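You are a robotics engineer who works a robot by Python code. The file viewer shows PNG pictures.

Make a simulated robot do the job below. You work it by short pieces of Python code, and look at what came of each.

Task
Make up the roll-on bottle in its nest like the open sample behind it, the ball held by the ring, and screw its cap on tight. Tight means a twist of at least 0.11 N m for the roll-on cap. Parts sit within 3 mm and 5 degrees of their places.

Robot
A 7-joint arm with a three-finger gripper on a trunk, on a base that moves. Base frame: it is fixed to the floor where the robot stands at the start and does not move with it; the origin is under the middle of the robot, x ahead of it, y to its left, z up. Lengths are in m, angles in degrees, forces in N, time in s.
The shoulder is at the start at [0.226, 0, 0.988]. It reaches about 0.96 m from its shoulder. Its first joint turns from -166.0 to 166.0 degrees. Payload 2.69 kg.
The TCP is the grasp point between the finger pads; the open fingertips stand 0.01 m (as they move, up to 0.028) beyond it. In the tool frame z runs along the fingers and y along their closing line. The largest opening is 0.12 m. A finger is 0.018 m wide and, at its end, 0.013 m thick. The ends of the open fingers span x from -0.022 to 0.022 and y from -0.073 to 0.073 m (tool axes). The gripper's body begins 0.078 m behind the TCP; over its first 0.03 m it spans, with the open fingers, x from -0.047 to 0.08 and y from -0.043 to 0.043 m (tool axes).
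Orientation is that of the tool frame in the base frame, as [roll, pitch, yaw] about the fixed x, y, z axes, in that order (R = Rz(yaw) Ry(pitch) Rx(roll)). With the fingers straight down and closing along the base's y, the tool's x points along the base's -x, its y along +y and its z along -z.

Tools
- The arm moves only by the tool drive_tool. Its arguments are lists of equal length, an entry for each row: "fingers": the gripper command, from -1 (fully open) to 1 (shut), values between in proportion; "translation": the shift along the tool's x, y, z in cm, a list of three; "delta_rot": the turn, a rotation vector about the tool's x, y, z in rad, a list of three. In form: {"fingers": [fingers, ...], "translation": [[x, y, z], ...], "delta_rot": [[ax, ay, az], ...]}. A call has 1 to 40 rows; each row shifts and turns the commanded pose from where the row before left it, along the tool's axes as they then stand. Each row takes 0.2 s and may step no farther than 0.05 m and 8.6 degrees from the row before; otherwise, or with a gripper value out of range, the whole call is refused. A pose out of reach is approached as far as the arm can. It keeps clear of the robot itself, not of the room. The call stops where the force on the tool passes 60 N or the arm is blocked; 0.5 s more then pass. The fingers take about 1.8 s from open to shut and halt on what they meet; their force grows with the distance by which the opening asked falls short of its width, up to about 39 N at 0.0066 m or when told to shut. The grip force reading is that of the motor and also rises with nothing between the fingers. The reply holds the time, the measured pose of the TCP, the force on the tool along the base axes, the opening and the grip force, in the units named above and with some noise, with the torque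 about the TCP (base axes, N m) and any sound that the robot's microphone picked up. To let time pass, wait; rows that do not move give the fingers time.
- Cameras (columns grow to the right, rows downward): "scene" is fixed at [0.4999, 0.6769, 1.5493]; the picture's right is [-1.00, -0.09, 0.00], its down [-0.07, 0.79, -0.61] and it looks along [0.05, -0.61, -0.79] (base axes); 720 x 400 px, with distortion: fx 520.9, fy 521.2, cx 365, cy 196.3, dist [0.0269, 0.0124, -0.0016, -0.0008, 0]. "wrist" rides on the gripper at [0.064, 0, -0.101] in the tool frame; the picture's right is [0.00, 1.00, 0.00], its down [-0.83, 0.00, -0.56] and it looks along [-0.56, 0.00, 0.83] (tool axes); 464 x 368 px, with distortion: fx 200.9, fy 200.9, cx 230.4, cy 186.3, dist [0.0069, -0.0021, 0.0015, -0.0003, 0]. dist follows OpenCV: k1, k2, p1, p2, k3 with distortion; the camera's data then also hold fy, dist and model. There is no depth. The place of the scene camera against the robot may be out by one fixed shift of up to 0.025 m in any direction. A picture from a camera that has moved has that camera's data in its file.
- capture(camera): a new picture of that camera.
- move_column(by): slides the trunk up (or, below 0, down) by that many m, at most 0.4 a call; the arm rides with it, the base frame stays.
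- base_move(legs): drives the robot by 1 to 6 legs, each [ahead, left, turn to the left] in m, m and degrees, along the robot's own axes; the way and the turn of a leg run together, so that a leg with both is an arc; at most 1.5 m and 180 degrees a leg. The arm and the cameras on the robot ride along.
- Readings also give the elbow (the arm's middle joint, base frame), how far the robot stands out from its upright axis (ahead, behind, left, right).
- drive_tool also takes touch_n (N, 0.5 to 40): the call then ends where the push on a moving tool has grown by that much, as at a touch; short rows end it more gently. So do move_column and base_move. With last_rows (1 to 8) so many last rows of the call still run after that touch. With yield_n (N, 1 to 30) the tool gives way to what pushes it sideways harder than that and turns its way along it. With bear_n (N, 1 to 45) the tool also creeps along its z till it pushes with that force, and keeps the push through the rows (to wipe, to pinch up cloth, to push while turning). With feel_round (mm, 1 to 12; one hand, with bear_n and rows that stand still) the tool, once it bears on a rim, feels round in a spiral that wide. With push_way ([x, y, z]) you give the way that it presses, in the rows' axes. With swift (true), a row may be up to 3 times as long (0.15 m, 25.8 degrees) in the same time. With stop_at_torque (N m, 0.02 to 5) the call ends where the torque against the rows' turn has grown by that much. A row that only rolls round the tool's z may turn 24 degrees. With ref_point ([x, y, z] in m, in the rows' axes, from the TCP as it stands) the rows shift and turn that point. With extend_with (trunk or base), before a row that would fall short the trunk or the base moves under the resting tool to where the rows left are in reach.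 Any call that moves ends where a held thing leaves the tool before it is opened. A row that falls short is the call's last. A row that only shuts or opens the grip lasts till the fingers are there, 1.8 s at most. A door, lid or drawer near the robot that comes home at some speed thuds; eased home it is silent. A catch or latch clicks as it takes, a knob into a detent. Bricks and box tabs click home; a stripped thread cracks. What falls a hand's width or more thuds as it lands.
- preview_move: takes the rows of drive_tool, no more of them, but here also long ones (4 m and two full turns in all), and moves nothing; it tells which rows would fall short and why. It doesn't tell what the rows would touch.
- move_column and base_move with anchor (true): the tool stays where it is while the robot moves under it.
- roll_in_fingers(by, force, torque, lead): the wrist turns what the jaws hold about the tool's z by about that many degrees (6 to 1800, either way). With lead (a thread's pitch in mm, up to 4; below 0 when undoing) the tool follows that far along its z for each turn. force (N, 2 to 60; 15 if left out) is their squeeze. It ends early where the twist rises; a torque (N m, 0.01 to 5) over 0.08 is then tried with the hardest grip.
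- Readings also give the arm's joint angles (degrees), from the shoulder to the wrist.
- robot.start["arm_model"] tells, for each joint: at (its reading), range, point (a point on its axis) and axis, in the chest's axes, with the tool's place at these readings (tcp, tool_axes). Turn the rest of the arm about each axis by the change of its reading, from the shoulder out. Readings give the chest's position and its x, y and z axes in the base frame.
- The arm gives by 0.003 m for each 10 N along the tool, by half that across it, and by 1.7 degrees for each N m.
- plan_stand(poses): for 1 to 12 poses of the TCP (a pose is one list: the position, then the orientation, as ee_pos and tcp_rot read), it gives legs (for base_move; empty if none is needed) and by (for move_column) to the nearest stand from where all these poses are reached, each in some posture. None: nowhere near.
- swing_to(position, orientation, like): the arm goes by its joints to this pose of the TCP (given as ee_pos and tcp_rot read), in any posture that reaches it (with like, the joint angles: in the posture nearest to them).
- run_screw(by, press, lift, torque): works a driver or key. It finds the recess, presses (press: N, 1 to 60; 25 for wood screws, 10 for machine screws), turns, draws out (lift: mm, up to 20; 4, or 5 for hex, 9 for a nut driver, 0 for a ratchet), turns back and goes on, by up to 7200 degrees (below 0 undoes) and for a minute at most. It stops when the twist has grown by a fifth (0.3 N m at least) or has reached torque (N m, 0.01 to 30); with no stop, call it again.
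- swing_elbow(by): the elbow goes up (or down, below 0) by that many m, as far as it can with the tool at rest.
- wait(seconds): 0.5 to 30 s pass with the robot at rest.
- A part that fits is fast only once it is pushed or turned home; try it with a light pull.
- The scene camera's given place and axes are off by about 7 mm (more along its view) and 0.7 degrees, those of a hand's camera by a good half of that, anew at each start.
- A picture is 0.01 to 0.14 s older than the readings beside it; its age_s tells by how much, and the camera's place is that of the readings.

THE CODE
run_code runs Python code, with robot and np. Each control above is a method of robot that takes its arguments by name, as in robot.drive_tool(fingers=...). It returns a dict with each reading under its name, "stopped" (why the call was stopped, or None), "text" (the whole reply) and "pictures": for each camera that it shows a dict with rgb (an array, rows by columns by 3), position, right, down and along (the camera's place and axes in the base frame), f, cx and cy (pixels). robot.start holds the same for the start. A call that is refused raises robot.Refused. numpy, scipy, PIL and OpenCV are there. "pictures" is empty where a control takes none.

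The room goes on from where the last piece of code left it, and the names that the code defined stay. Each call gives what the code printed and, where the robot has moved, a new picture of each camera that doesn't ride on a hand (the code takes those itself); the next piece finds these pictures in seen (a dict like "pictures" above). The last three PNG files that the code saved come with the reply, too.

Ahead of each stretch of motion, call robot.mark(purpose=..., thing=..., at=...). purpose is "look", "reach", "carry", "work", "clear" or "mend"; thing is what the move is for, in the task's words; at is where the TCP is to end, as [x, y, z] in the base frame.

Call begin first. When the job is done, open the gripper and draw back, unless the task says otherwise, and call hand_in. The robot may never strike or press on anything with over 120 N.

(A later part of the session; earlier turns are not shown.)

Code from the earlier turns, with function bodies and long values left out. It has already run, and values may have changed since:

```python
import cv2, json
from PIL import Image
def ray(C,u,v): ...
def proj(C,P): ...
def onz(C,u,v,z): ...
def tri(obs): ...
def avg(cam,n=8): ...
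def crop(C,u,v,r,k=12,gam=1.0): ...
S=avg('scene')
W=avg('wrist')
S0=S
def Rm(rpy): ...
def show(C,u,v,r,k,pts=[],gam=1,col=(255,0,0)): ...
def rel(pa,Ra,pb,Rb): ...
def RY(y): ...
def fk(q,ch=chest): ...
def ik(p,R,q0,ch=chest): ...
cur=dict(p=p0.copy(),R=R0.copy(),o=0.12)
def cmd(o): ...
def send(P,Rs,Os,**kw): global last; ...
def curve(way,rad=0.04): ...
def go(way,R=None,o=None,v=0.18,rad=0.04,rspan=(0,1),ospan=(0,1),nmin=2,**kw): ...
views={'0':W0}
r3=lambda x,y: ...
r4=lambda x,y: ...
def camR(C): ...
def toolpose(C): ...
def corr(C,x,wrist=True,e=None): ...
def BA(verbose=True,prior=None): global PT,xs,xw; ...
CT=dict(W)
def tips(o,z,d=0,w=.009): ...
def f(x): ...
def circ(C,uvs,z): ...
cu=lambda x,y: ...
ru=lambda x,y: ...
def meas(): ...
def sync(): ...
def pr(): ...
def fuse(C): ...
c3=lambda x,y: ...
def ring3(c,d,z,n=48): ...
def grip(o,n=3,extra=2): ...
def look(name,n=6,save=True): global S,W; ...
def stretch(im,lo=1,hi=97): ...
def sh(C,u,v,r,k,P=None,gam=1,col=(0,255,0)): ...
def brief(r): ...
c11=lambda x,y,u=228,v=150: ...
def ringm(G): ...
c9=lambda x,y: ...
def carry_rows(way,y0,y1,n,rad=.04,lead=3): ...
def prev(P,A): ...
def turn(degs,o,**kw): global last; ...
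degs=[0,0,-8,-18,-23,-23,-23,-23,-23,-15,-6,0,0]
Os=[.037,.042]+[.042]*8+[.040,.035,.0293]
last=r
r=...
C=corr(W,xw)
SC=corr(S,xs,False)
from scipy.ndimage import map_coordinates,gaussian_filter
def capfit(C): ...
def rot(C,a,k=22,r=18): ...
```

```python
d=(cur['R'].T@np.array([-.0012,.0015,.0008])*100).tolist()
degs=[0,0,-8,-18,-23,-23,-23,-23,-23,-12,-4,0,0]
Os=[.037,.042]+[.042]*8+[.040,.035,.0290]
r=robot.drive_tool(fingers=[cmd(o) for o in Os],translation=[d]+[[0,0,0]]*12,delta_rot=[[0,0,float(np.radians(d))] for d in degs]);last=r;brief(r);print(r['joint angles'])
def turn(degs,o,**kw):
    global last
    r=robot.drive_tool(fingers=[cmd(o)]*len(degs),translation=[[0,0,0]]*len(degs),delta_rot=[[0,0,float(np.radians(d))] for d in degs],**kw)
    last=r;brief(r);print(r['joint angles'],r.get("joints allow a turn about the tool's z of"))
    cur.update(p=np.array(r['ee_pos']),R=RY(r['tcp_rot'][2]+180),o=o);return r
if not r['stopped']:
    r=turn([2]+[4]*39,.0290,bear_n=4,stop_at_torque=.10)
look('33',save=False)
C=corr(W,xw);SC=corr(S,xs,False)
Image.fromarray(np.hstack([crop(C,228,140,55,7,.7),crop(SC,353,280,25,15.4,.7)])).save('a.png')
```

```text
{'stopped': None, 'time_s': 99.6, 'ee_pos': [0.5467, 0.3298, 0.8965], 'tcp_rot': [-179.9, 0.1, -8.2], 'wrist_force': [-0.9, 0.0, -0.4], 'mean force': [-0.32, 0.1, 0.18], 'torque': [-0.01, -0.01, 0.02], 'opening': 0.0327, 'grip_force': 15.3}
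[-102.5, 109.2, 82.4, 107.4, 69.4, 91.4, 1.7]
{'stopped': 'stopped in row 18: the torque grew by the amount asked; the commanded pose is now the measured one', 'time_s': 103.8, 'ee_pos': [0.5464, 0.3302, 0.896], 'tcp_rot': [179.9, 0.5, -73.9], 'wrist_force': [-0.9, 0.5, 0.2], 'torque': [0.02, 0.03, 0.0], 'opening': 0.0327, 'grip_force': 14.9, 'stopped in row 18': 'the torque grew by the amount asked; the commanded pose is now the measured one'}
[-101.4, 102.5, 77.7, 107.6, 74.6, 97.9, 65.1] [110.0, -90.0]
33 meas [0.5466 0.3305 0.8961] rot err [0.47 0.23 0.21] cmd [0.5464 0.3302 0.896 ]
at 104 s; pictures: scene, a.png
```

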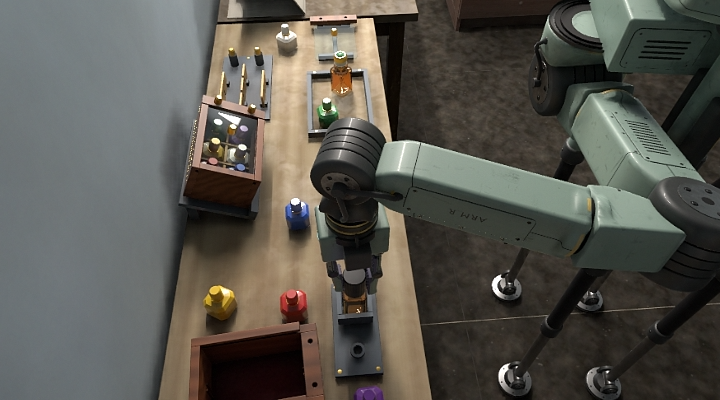

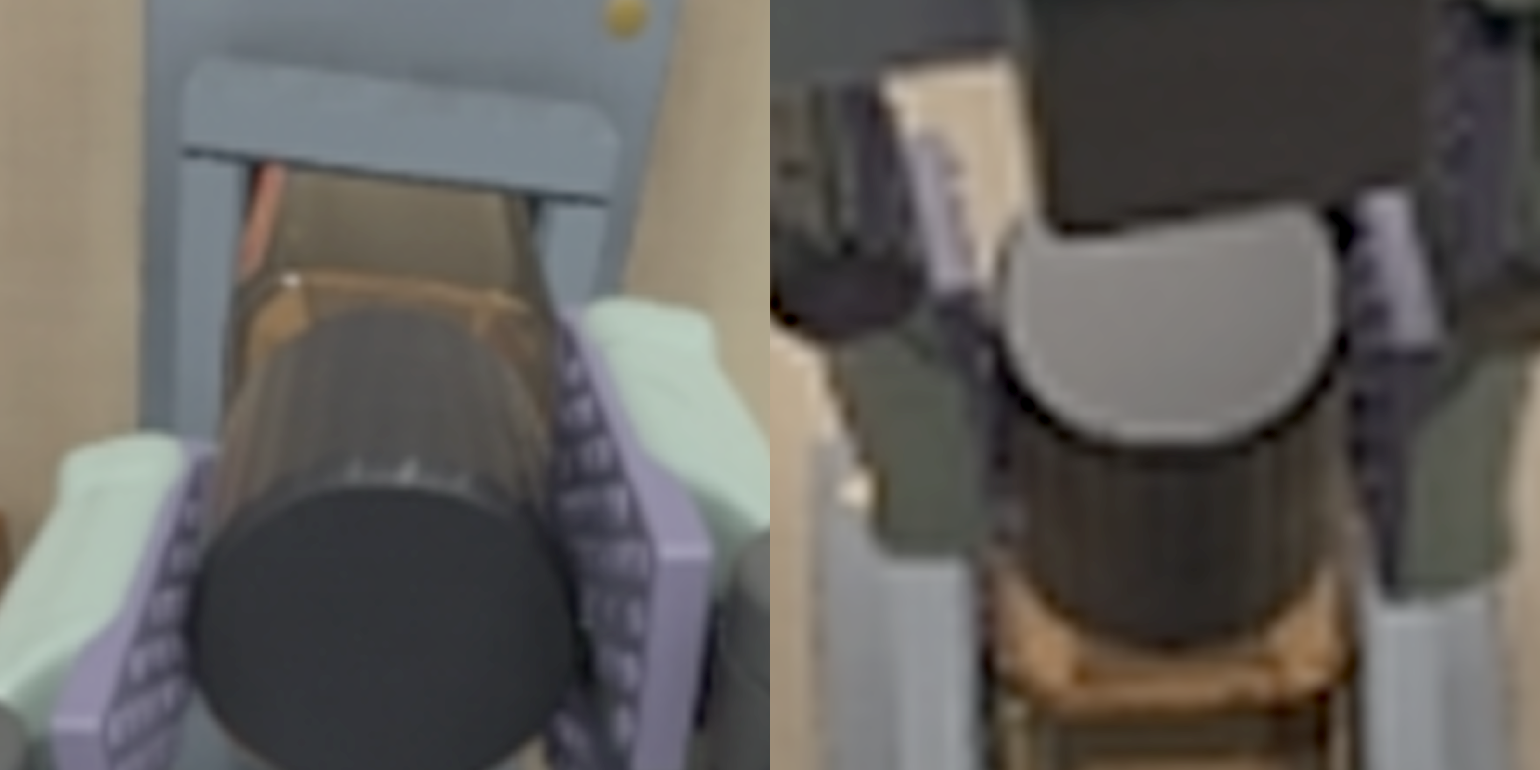

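```python
for i in range(10):
    r=turn([1,1],.0290,stop_at_torque=.2)
    if r['stopped'] or r['torque'][2]>=.17 or r.get('heard'): break
print([robot.wait(seconds=.5)['torque'] for i in range(3)])
look('34',save=False)
C=corr(W,xw);SC=corr(S,xs,False)
Image.fromarray(np.hstack([crop(C,228,140,55,7,.7),crop(SC,353,280,25,15.4,.7)])).save('a.png')
```

```text
{'stopped': None, 'time_s': 104.6, 'ee_pos': [0.5466, 0.3303, 0.896], 'tcp_rot': [-180.0, 0.3, -75.5], 'wrist_force': [-0.2, 0.3, 0.5], 'torque': [0.03, 0.0, 0.12], 'opening': 0.0327, 'grip_force': 15.3}
[-101.3, 102.3, 77.6, 107.6, 74.7, 98.0, 67.0] [100.0, -90.0]
{'stopped': None, 'time_s': 105.3, 'ee_pos': [0.5467, 0.3303, 0.896], 'tcp_rot': [179.9, 0.4, -77.6], 'wrist_force': [-0.3, 0.1, 0.1], 'torque': [0.0, 0.03, 0.14], 'opening': 0.0327, 'grip_force': 14.6}
[-101.3, 102.2, 77.5, 107.6, 74.8, 98.2, 68.9] [100.0, -100.0]
{'stopped': None, 'time_s': 105.9, 'ee_pos': [0.5468, 0.3303, 0.896], 'tcp_rot': [-180.0, 0.5, -79.5], 'wrist_force': [0.5, -0.2, -0.2], 'torque': [-0.02, 0.0, 0.15], 'opening': 0.0325, 'grip_force': 15.1}
[-101.2, 102.0, 77.4, 107.6, 74.9, 98.3, 70.7] [100.0, -100.0]
{'stopped': None, 'time_s': 106.4, 'ee_pos': [0.547, 0.3303, 0.896], 'tcp_rot': [179.9, 0.4, -81.4], 'wrist_force': [0.4, -0.2, 0.6], 'torque': [0.02, 0.0, 0.17], 'opening': 0.0325, 'grip_force': 14.4}
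[-101.2, 101.8, 77.2, 107.6, 75.1, 98.5, 72.6] [100.0, -100.0]
[[0.01, 0.01, 0.11], [-0.02, 0.02, 0.11], [-0.02, -0.02, 0.11]]
34 meas [0.5473 0.331  0.8962] rot err [0.35 0.09 0.11] cmd [0.547  0.3303 0.896 ]
at 108 s; pictures: scene, a.png
```

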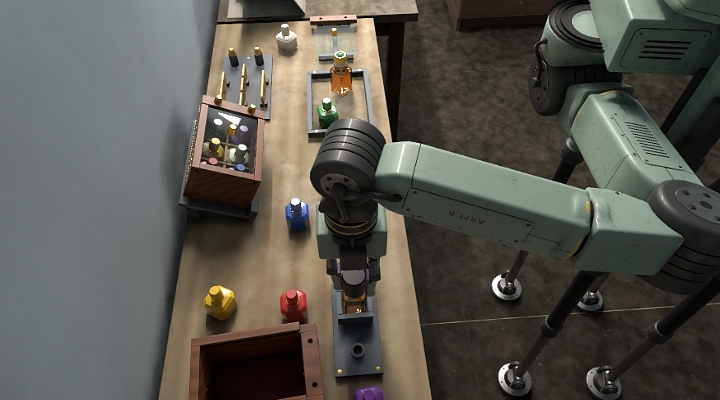

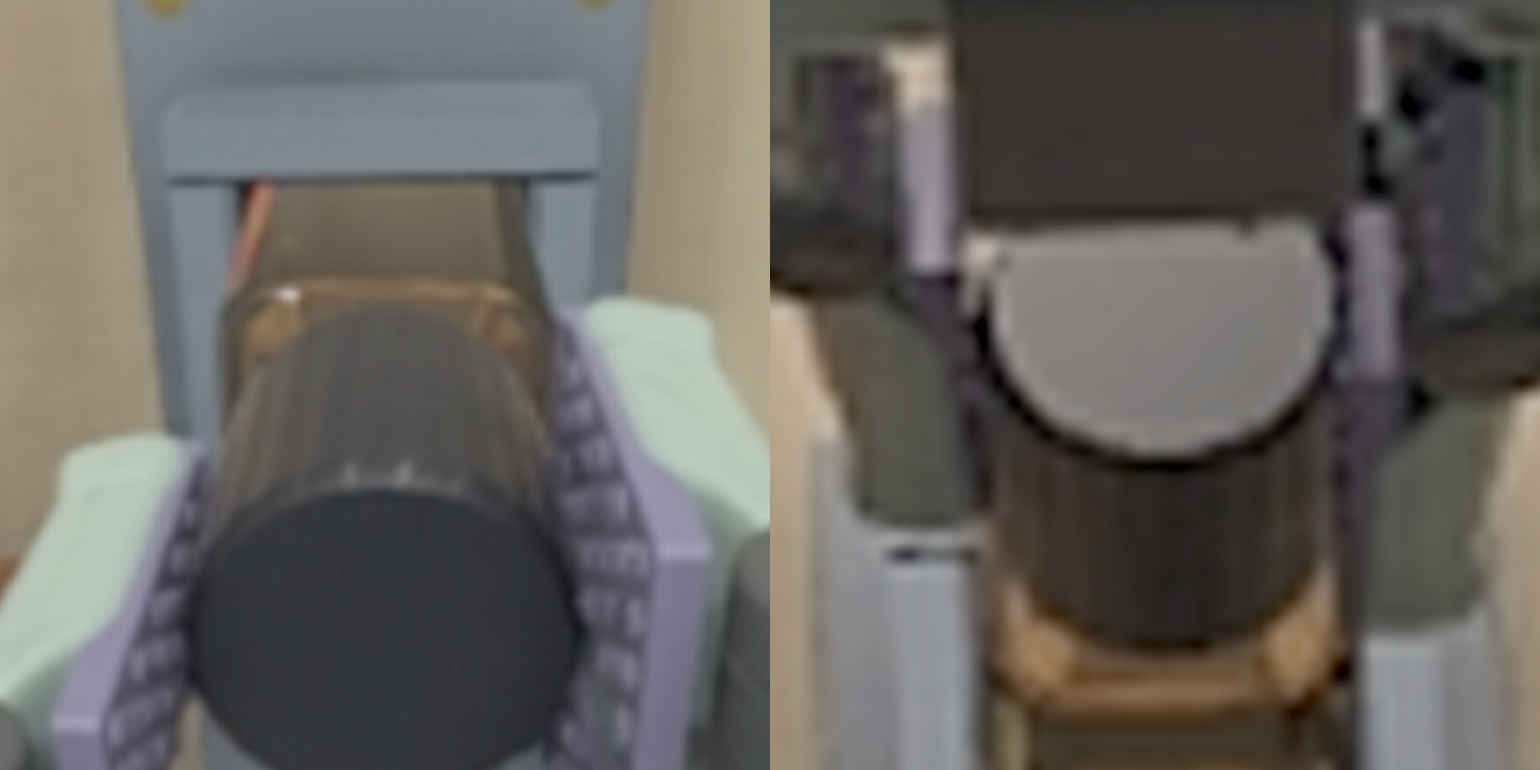

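```python
for i in range(5):
    r=turn([1,1,1],.0255,stop_at_torque=.18)
    if r['stopped'] or r['torque'][2]>=.21 or r.get('heard'): break
print([robot.wait(seconds=.5)['torque'] for i in range(2)])
look('35',save=False)
C=corr(W,xw);SC=corr(S,xs,False)
Image.fromarray(np.hstack([crop(C,228,140,55,7,.7),crop(SC,353,280,25,15.4,.7)])).save('a.png')
```

```text
{'stopped': None, 'time_s': 108.8, 'ee_pos': [0.547, 0.3314, 0.8957], 'tcp_rot': [-180.0, 0.3, -84.6], 'wrist_force': [3.3, -0.2, 0.3], 'torque': [-0.02, -0.07, 0.14], 'opening': 0.0325, 'grip_force': 37.5}
[-101.3, 101.5, 76.9, 107.7, 75.3, 98.6, 75.8] [90.0, -100.0]
{'stopped': None, 'time_s': 109.6, 'ee_pos': [0.5471, 0.3315, 0.8957], 'tcp_rot': [180.0, 0.3, -87.4], 'wrist_force': [1.1, -0.1, -0.2], 'torque': [-0.02, -0.01, 0.22], 'opening': 0.0325, 'grip_force': 37.2}
[-101.1, 101.2, 76.8, 107.6, 75.4, 98.9, 78.5] [90.0, -110.0]
[[0.0, 0.01, 0.18], [0.02, 0.06, 0.17]]
35 meas [0.5467 0.3315 0.8955] rot err [0.25 0.03 0.1 ] cmd [0.5471 0.3315 0.8957]
at 111 s; pictures: scene, a.png
```

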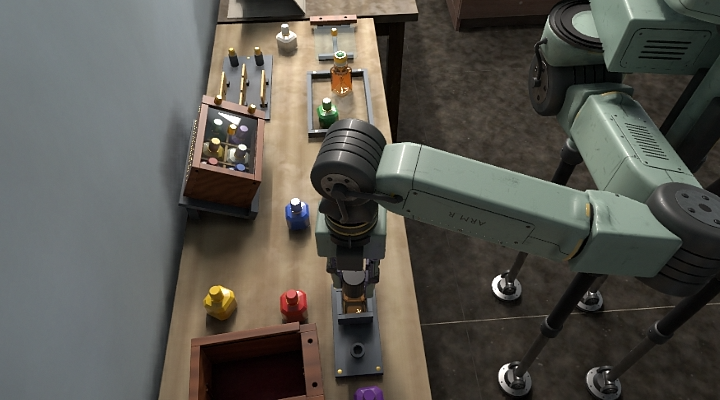

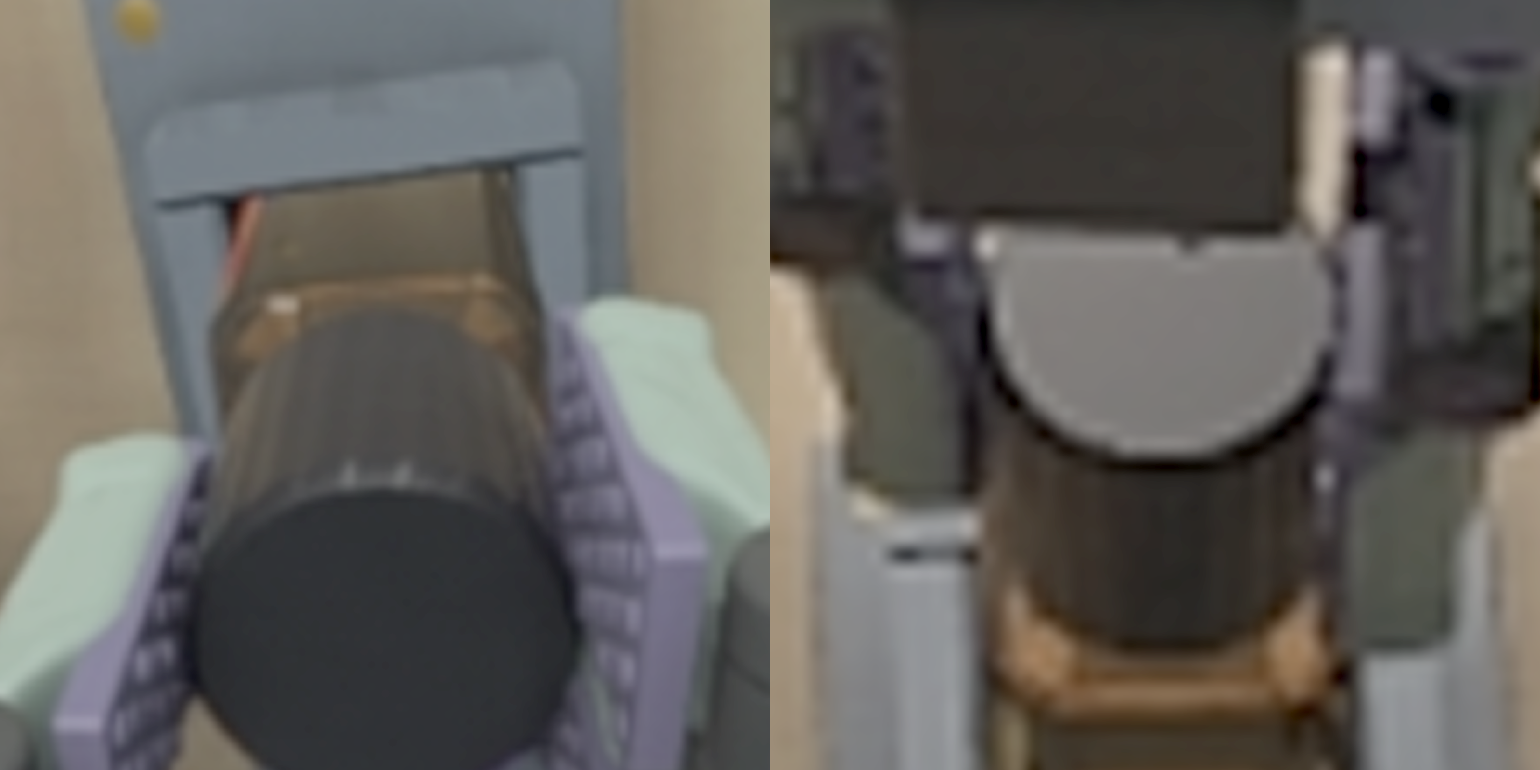

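```python
robot.mark(purpose='clear',thing='let go of the roll-on cap and draw back',at=[.48,.27,1.0])
grip(.056,3,1)
p=cur['p']
r=go([[p[0],p[1],.975],[.48,.27,1.0]],o=.08,v=.2,rad=.04,ospan=(.2,1));look('36')
SC=corr(S,xs,False)
Image.fromarray(np.hstack([crop(S0,354,295,40,9,.7),crop(S,354,295,40,9,.7)])).save('a.png')
Image.fromarray(np.hstack([S0['rgb'][:,150:450],S['rgb'][:,150:450]])).resize((1800,1200),Image.LANCZOS).save('b.png')
```

```text
{'stopped': None, 'time_s': 112.1, 'ee_pos': [0.5471, 0.3315, 0.8956], 'tcp_rot': [179.9, 0.2, -87.8], 'wrist_force': [-0.3, 0.2, 0.9], 'mean force': [0.22, 0.04, 0.03], 'torque': [0.0, 0.02, -0.03], 'opening': 0.0561, 'grip_force': 0.1}
{'stopped': None, 'time_s': 113.9, 'ee_pos': [0.4786, 0.2688, 0.9986], 'tcp_rot': [-179.8, 0.2, -87.9], 'wrist_force': [0.3, -0.1, 0.4], 'torque': [0.01, 0.02, -0.01], 'opening': 0.0798, 'grip_force': 0.1}
36 meas [0.4797 0.269  0.9989] rot err [ 0.26 -0.21 -0.32] cmd [0.48 0.27 1.  ]
at 114 s; pictures: scene, w36.png, a.png, b.png
```

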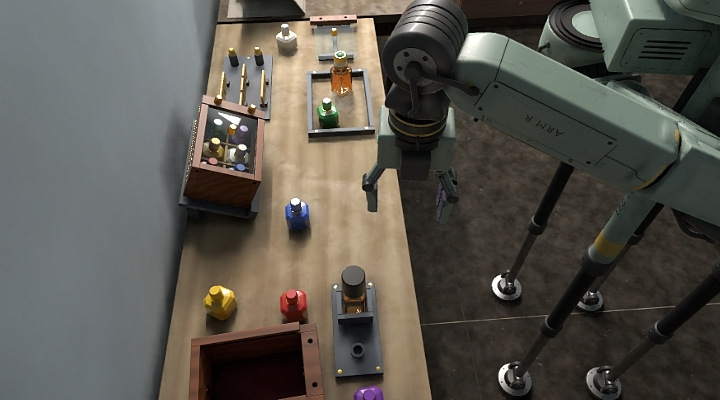

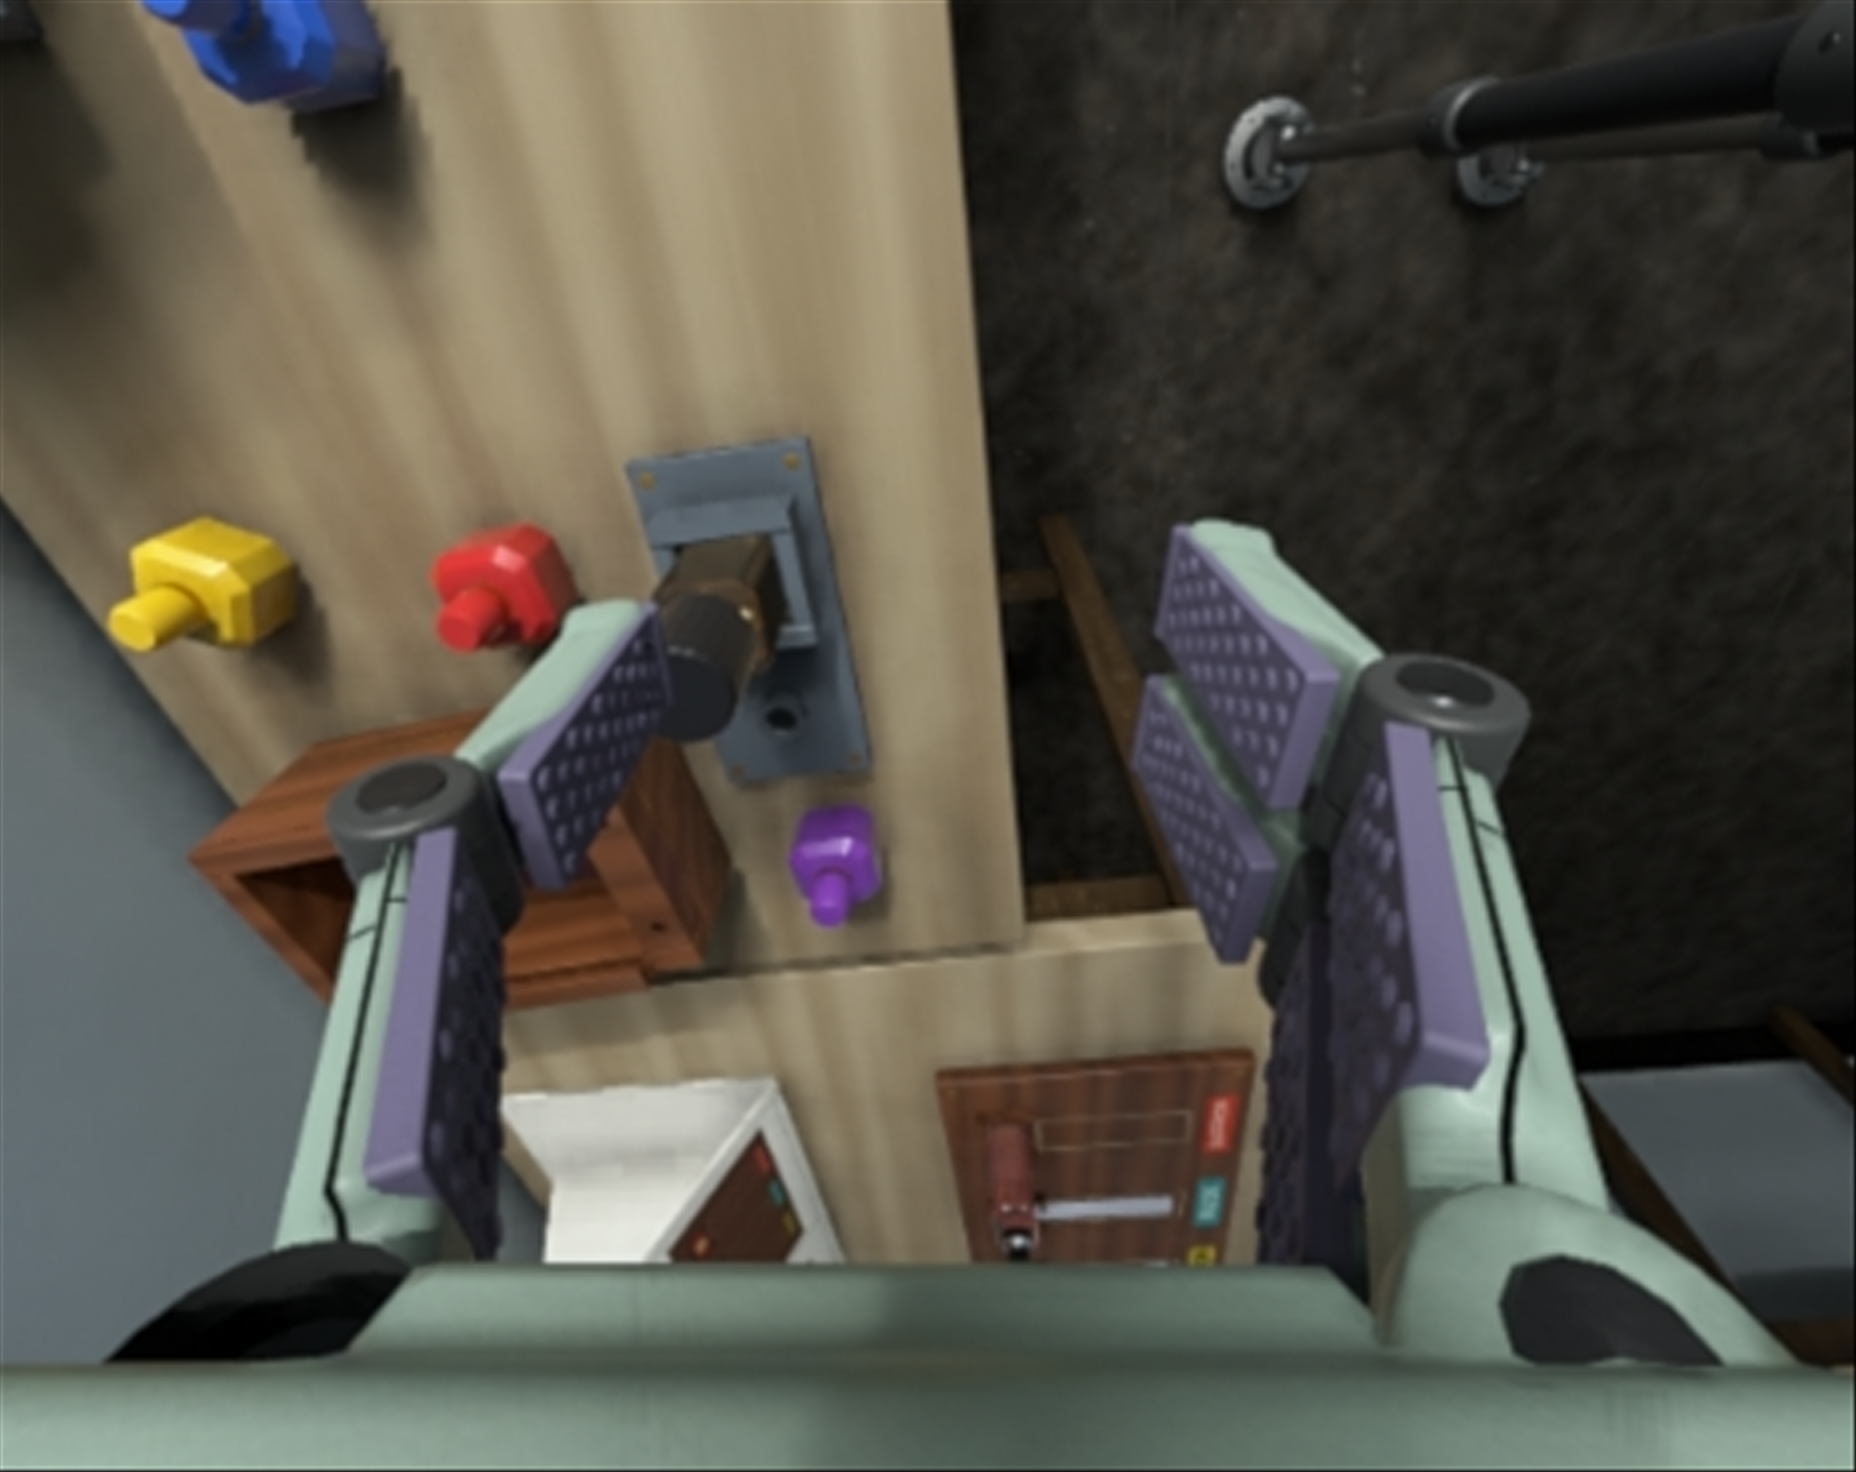

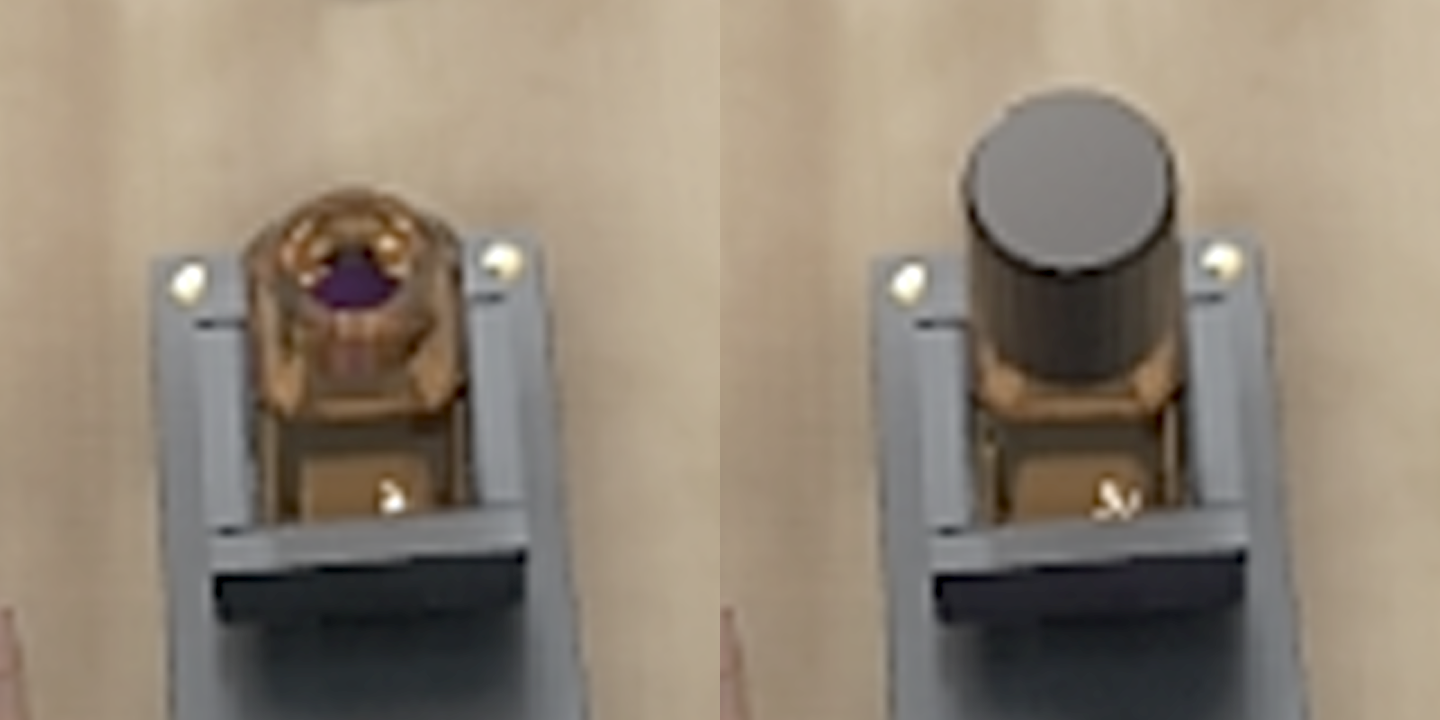

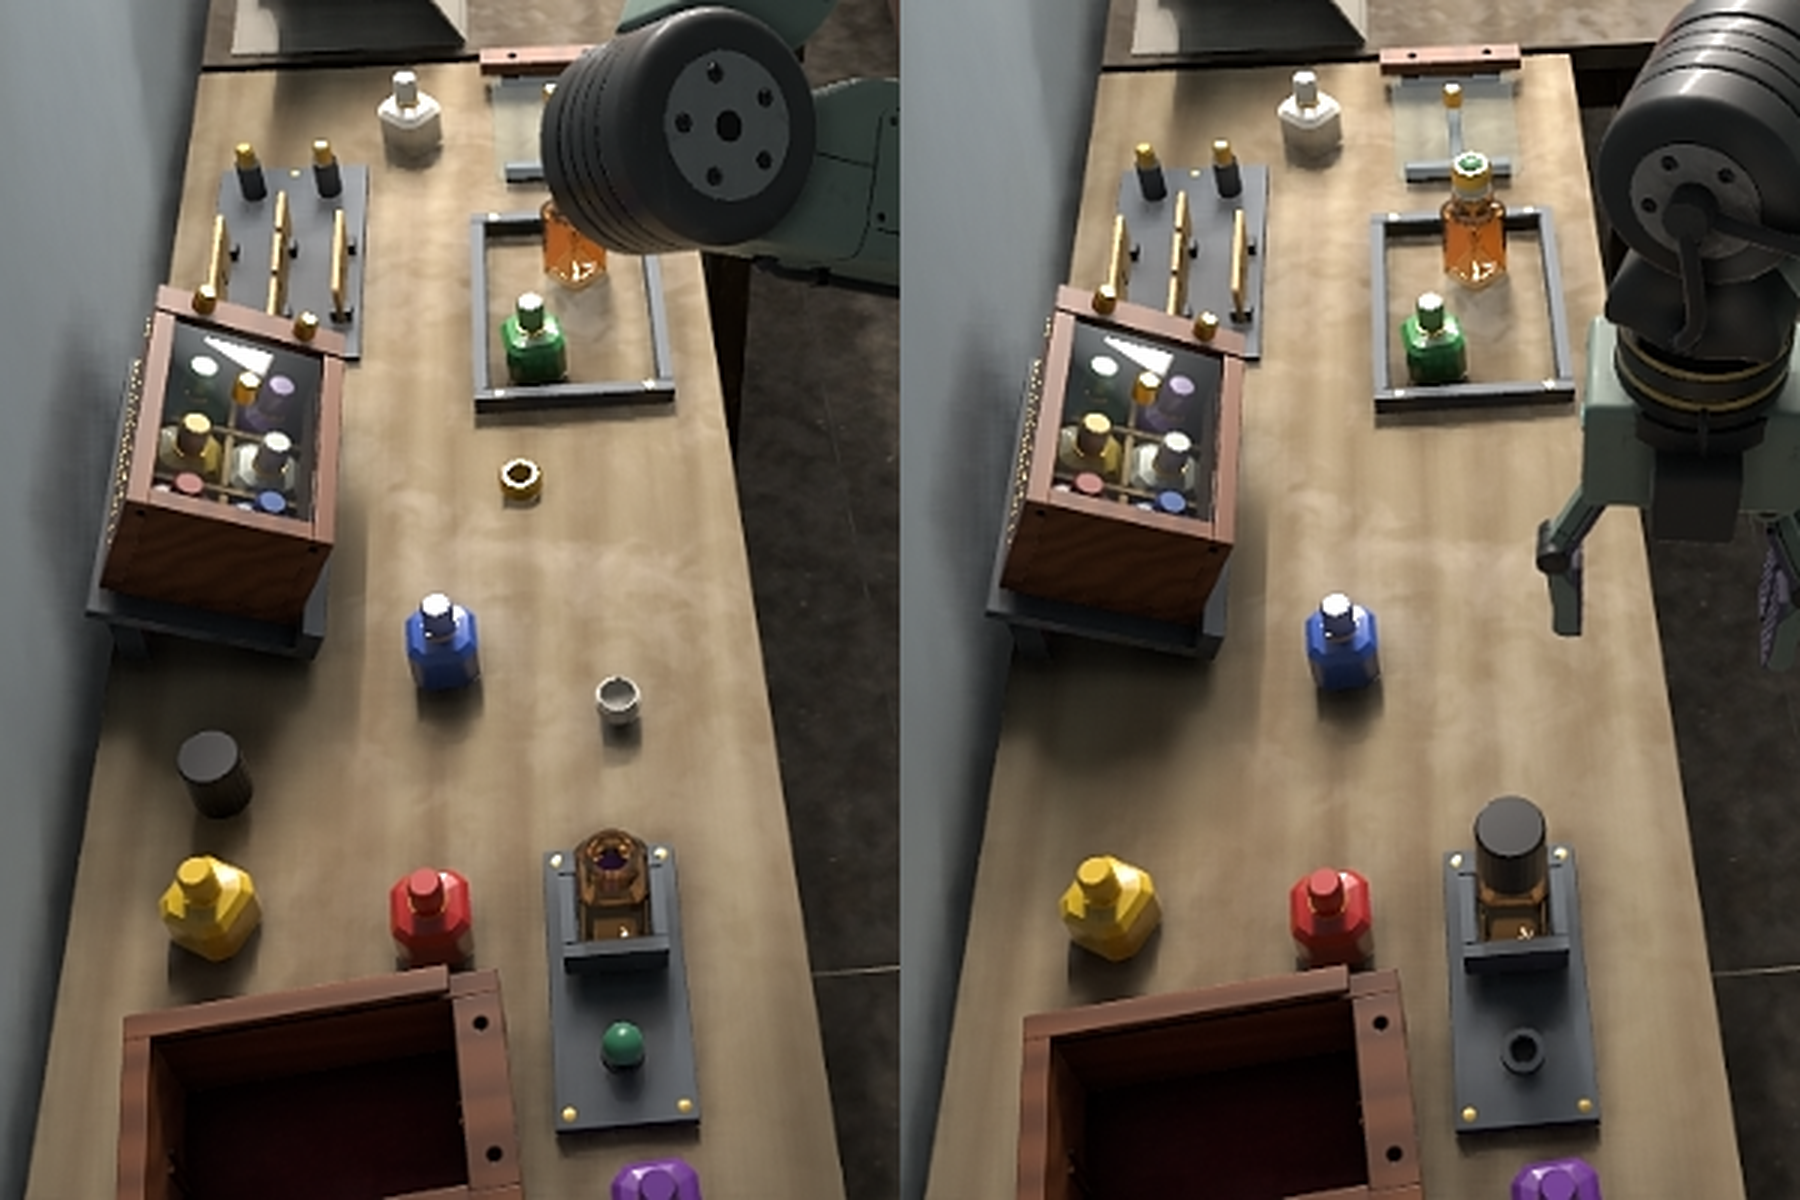

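Request:
hand_in()

```text
Handed in.
```

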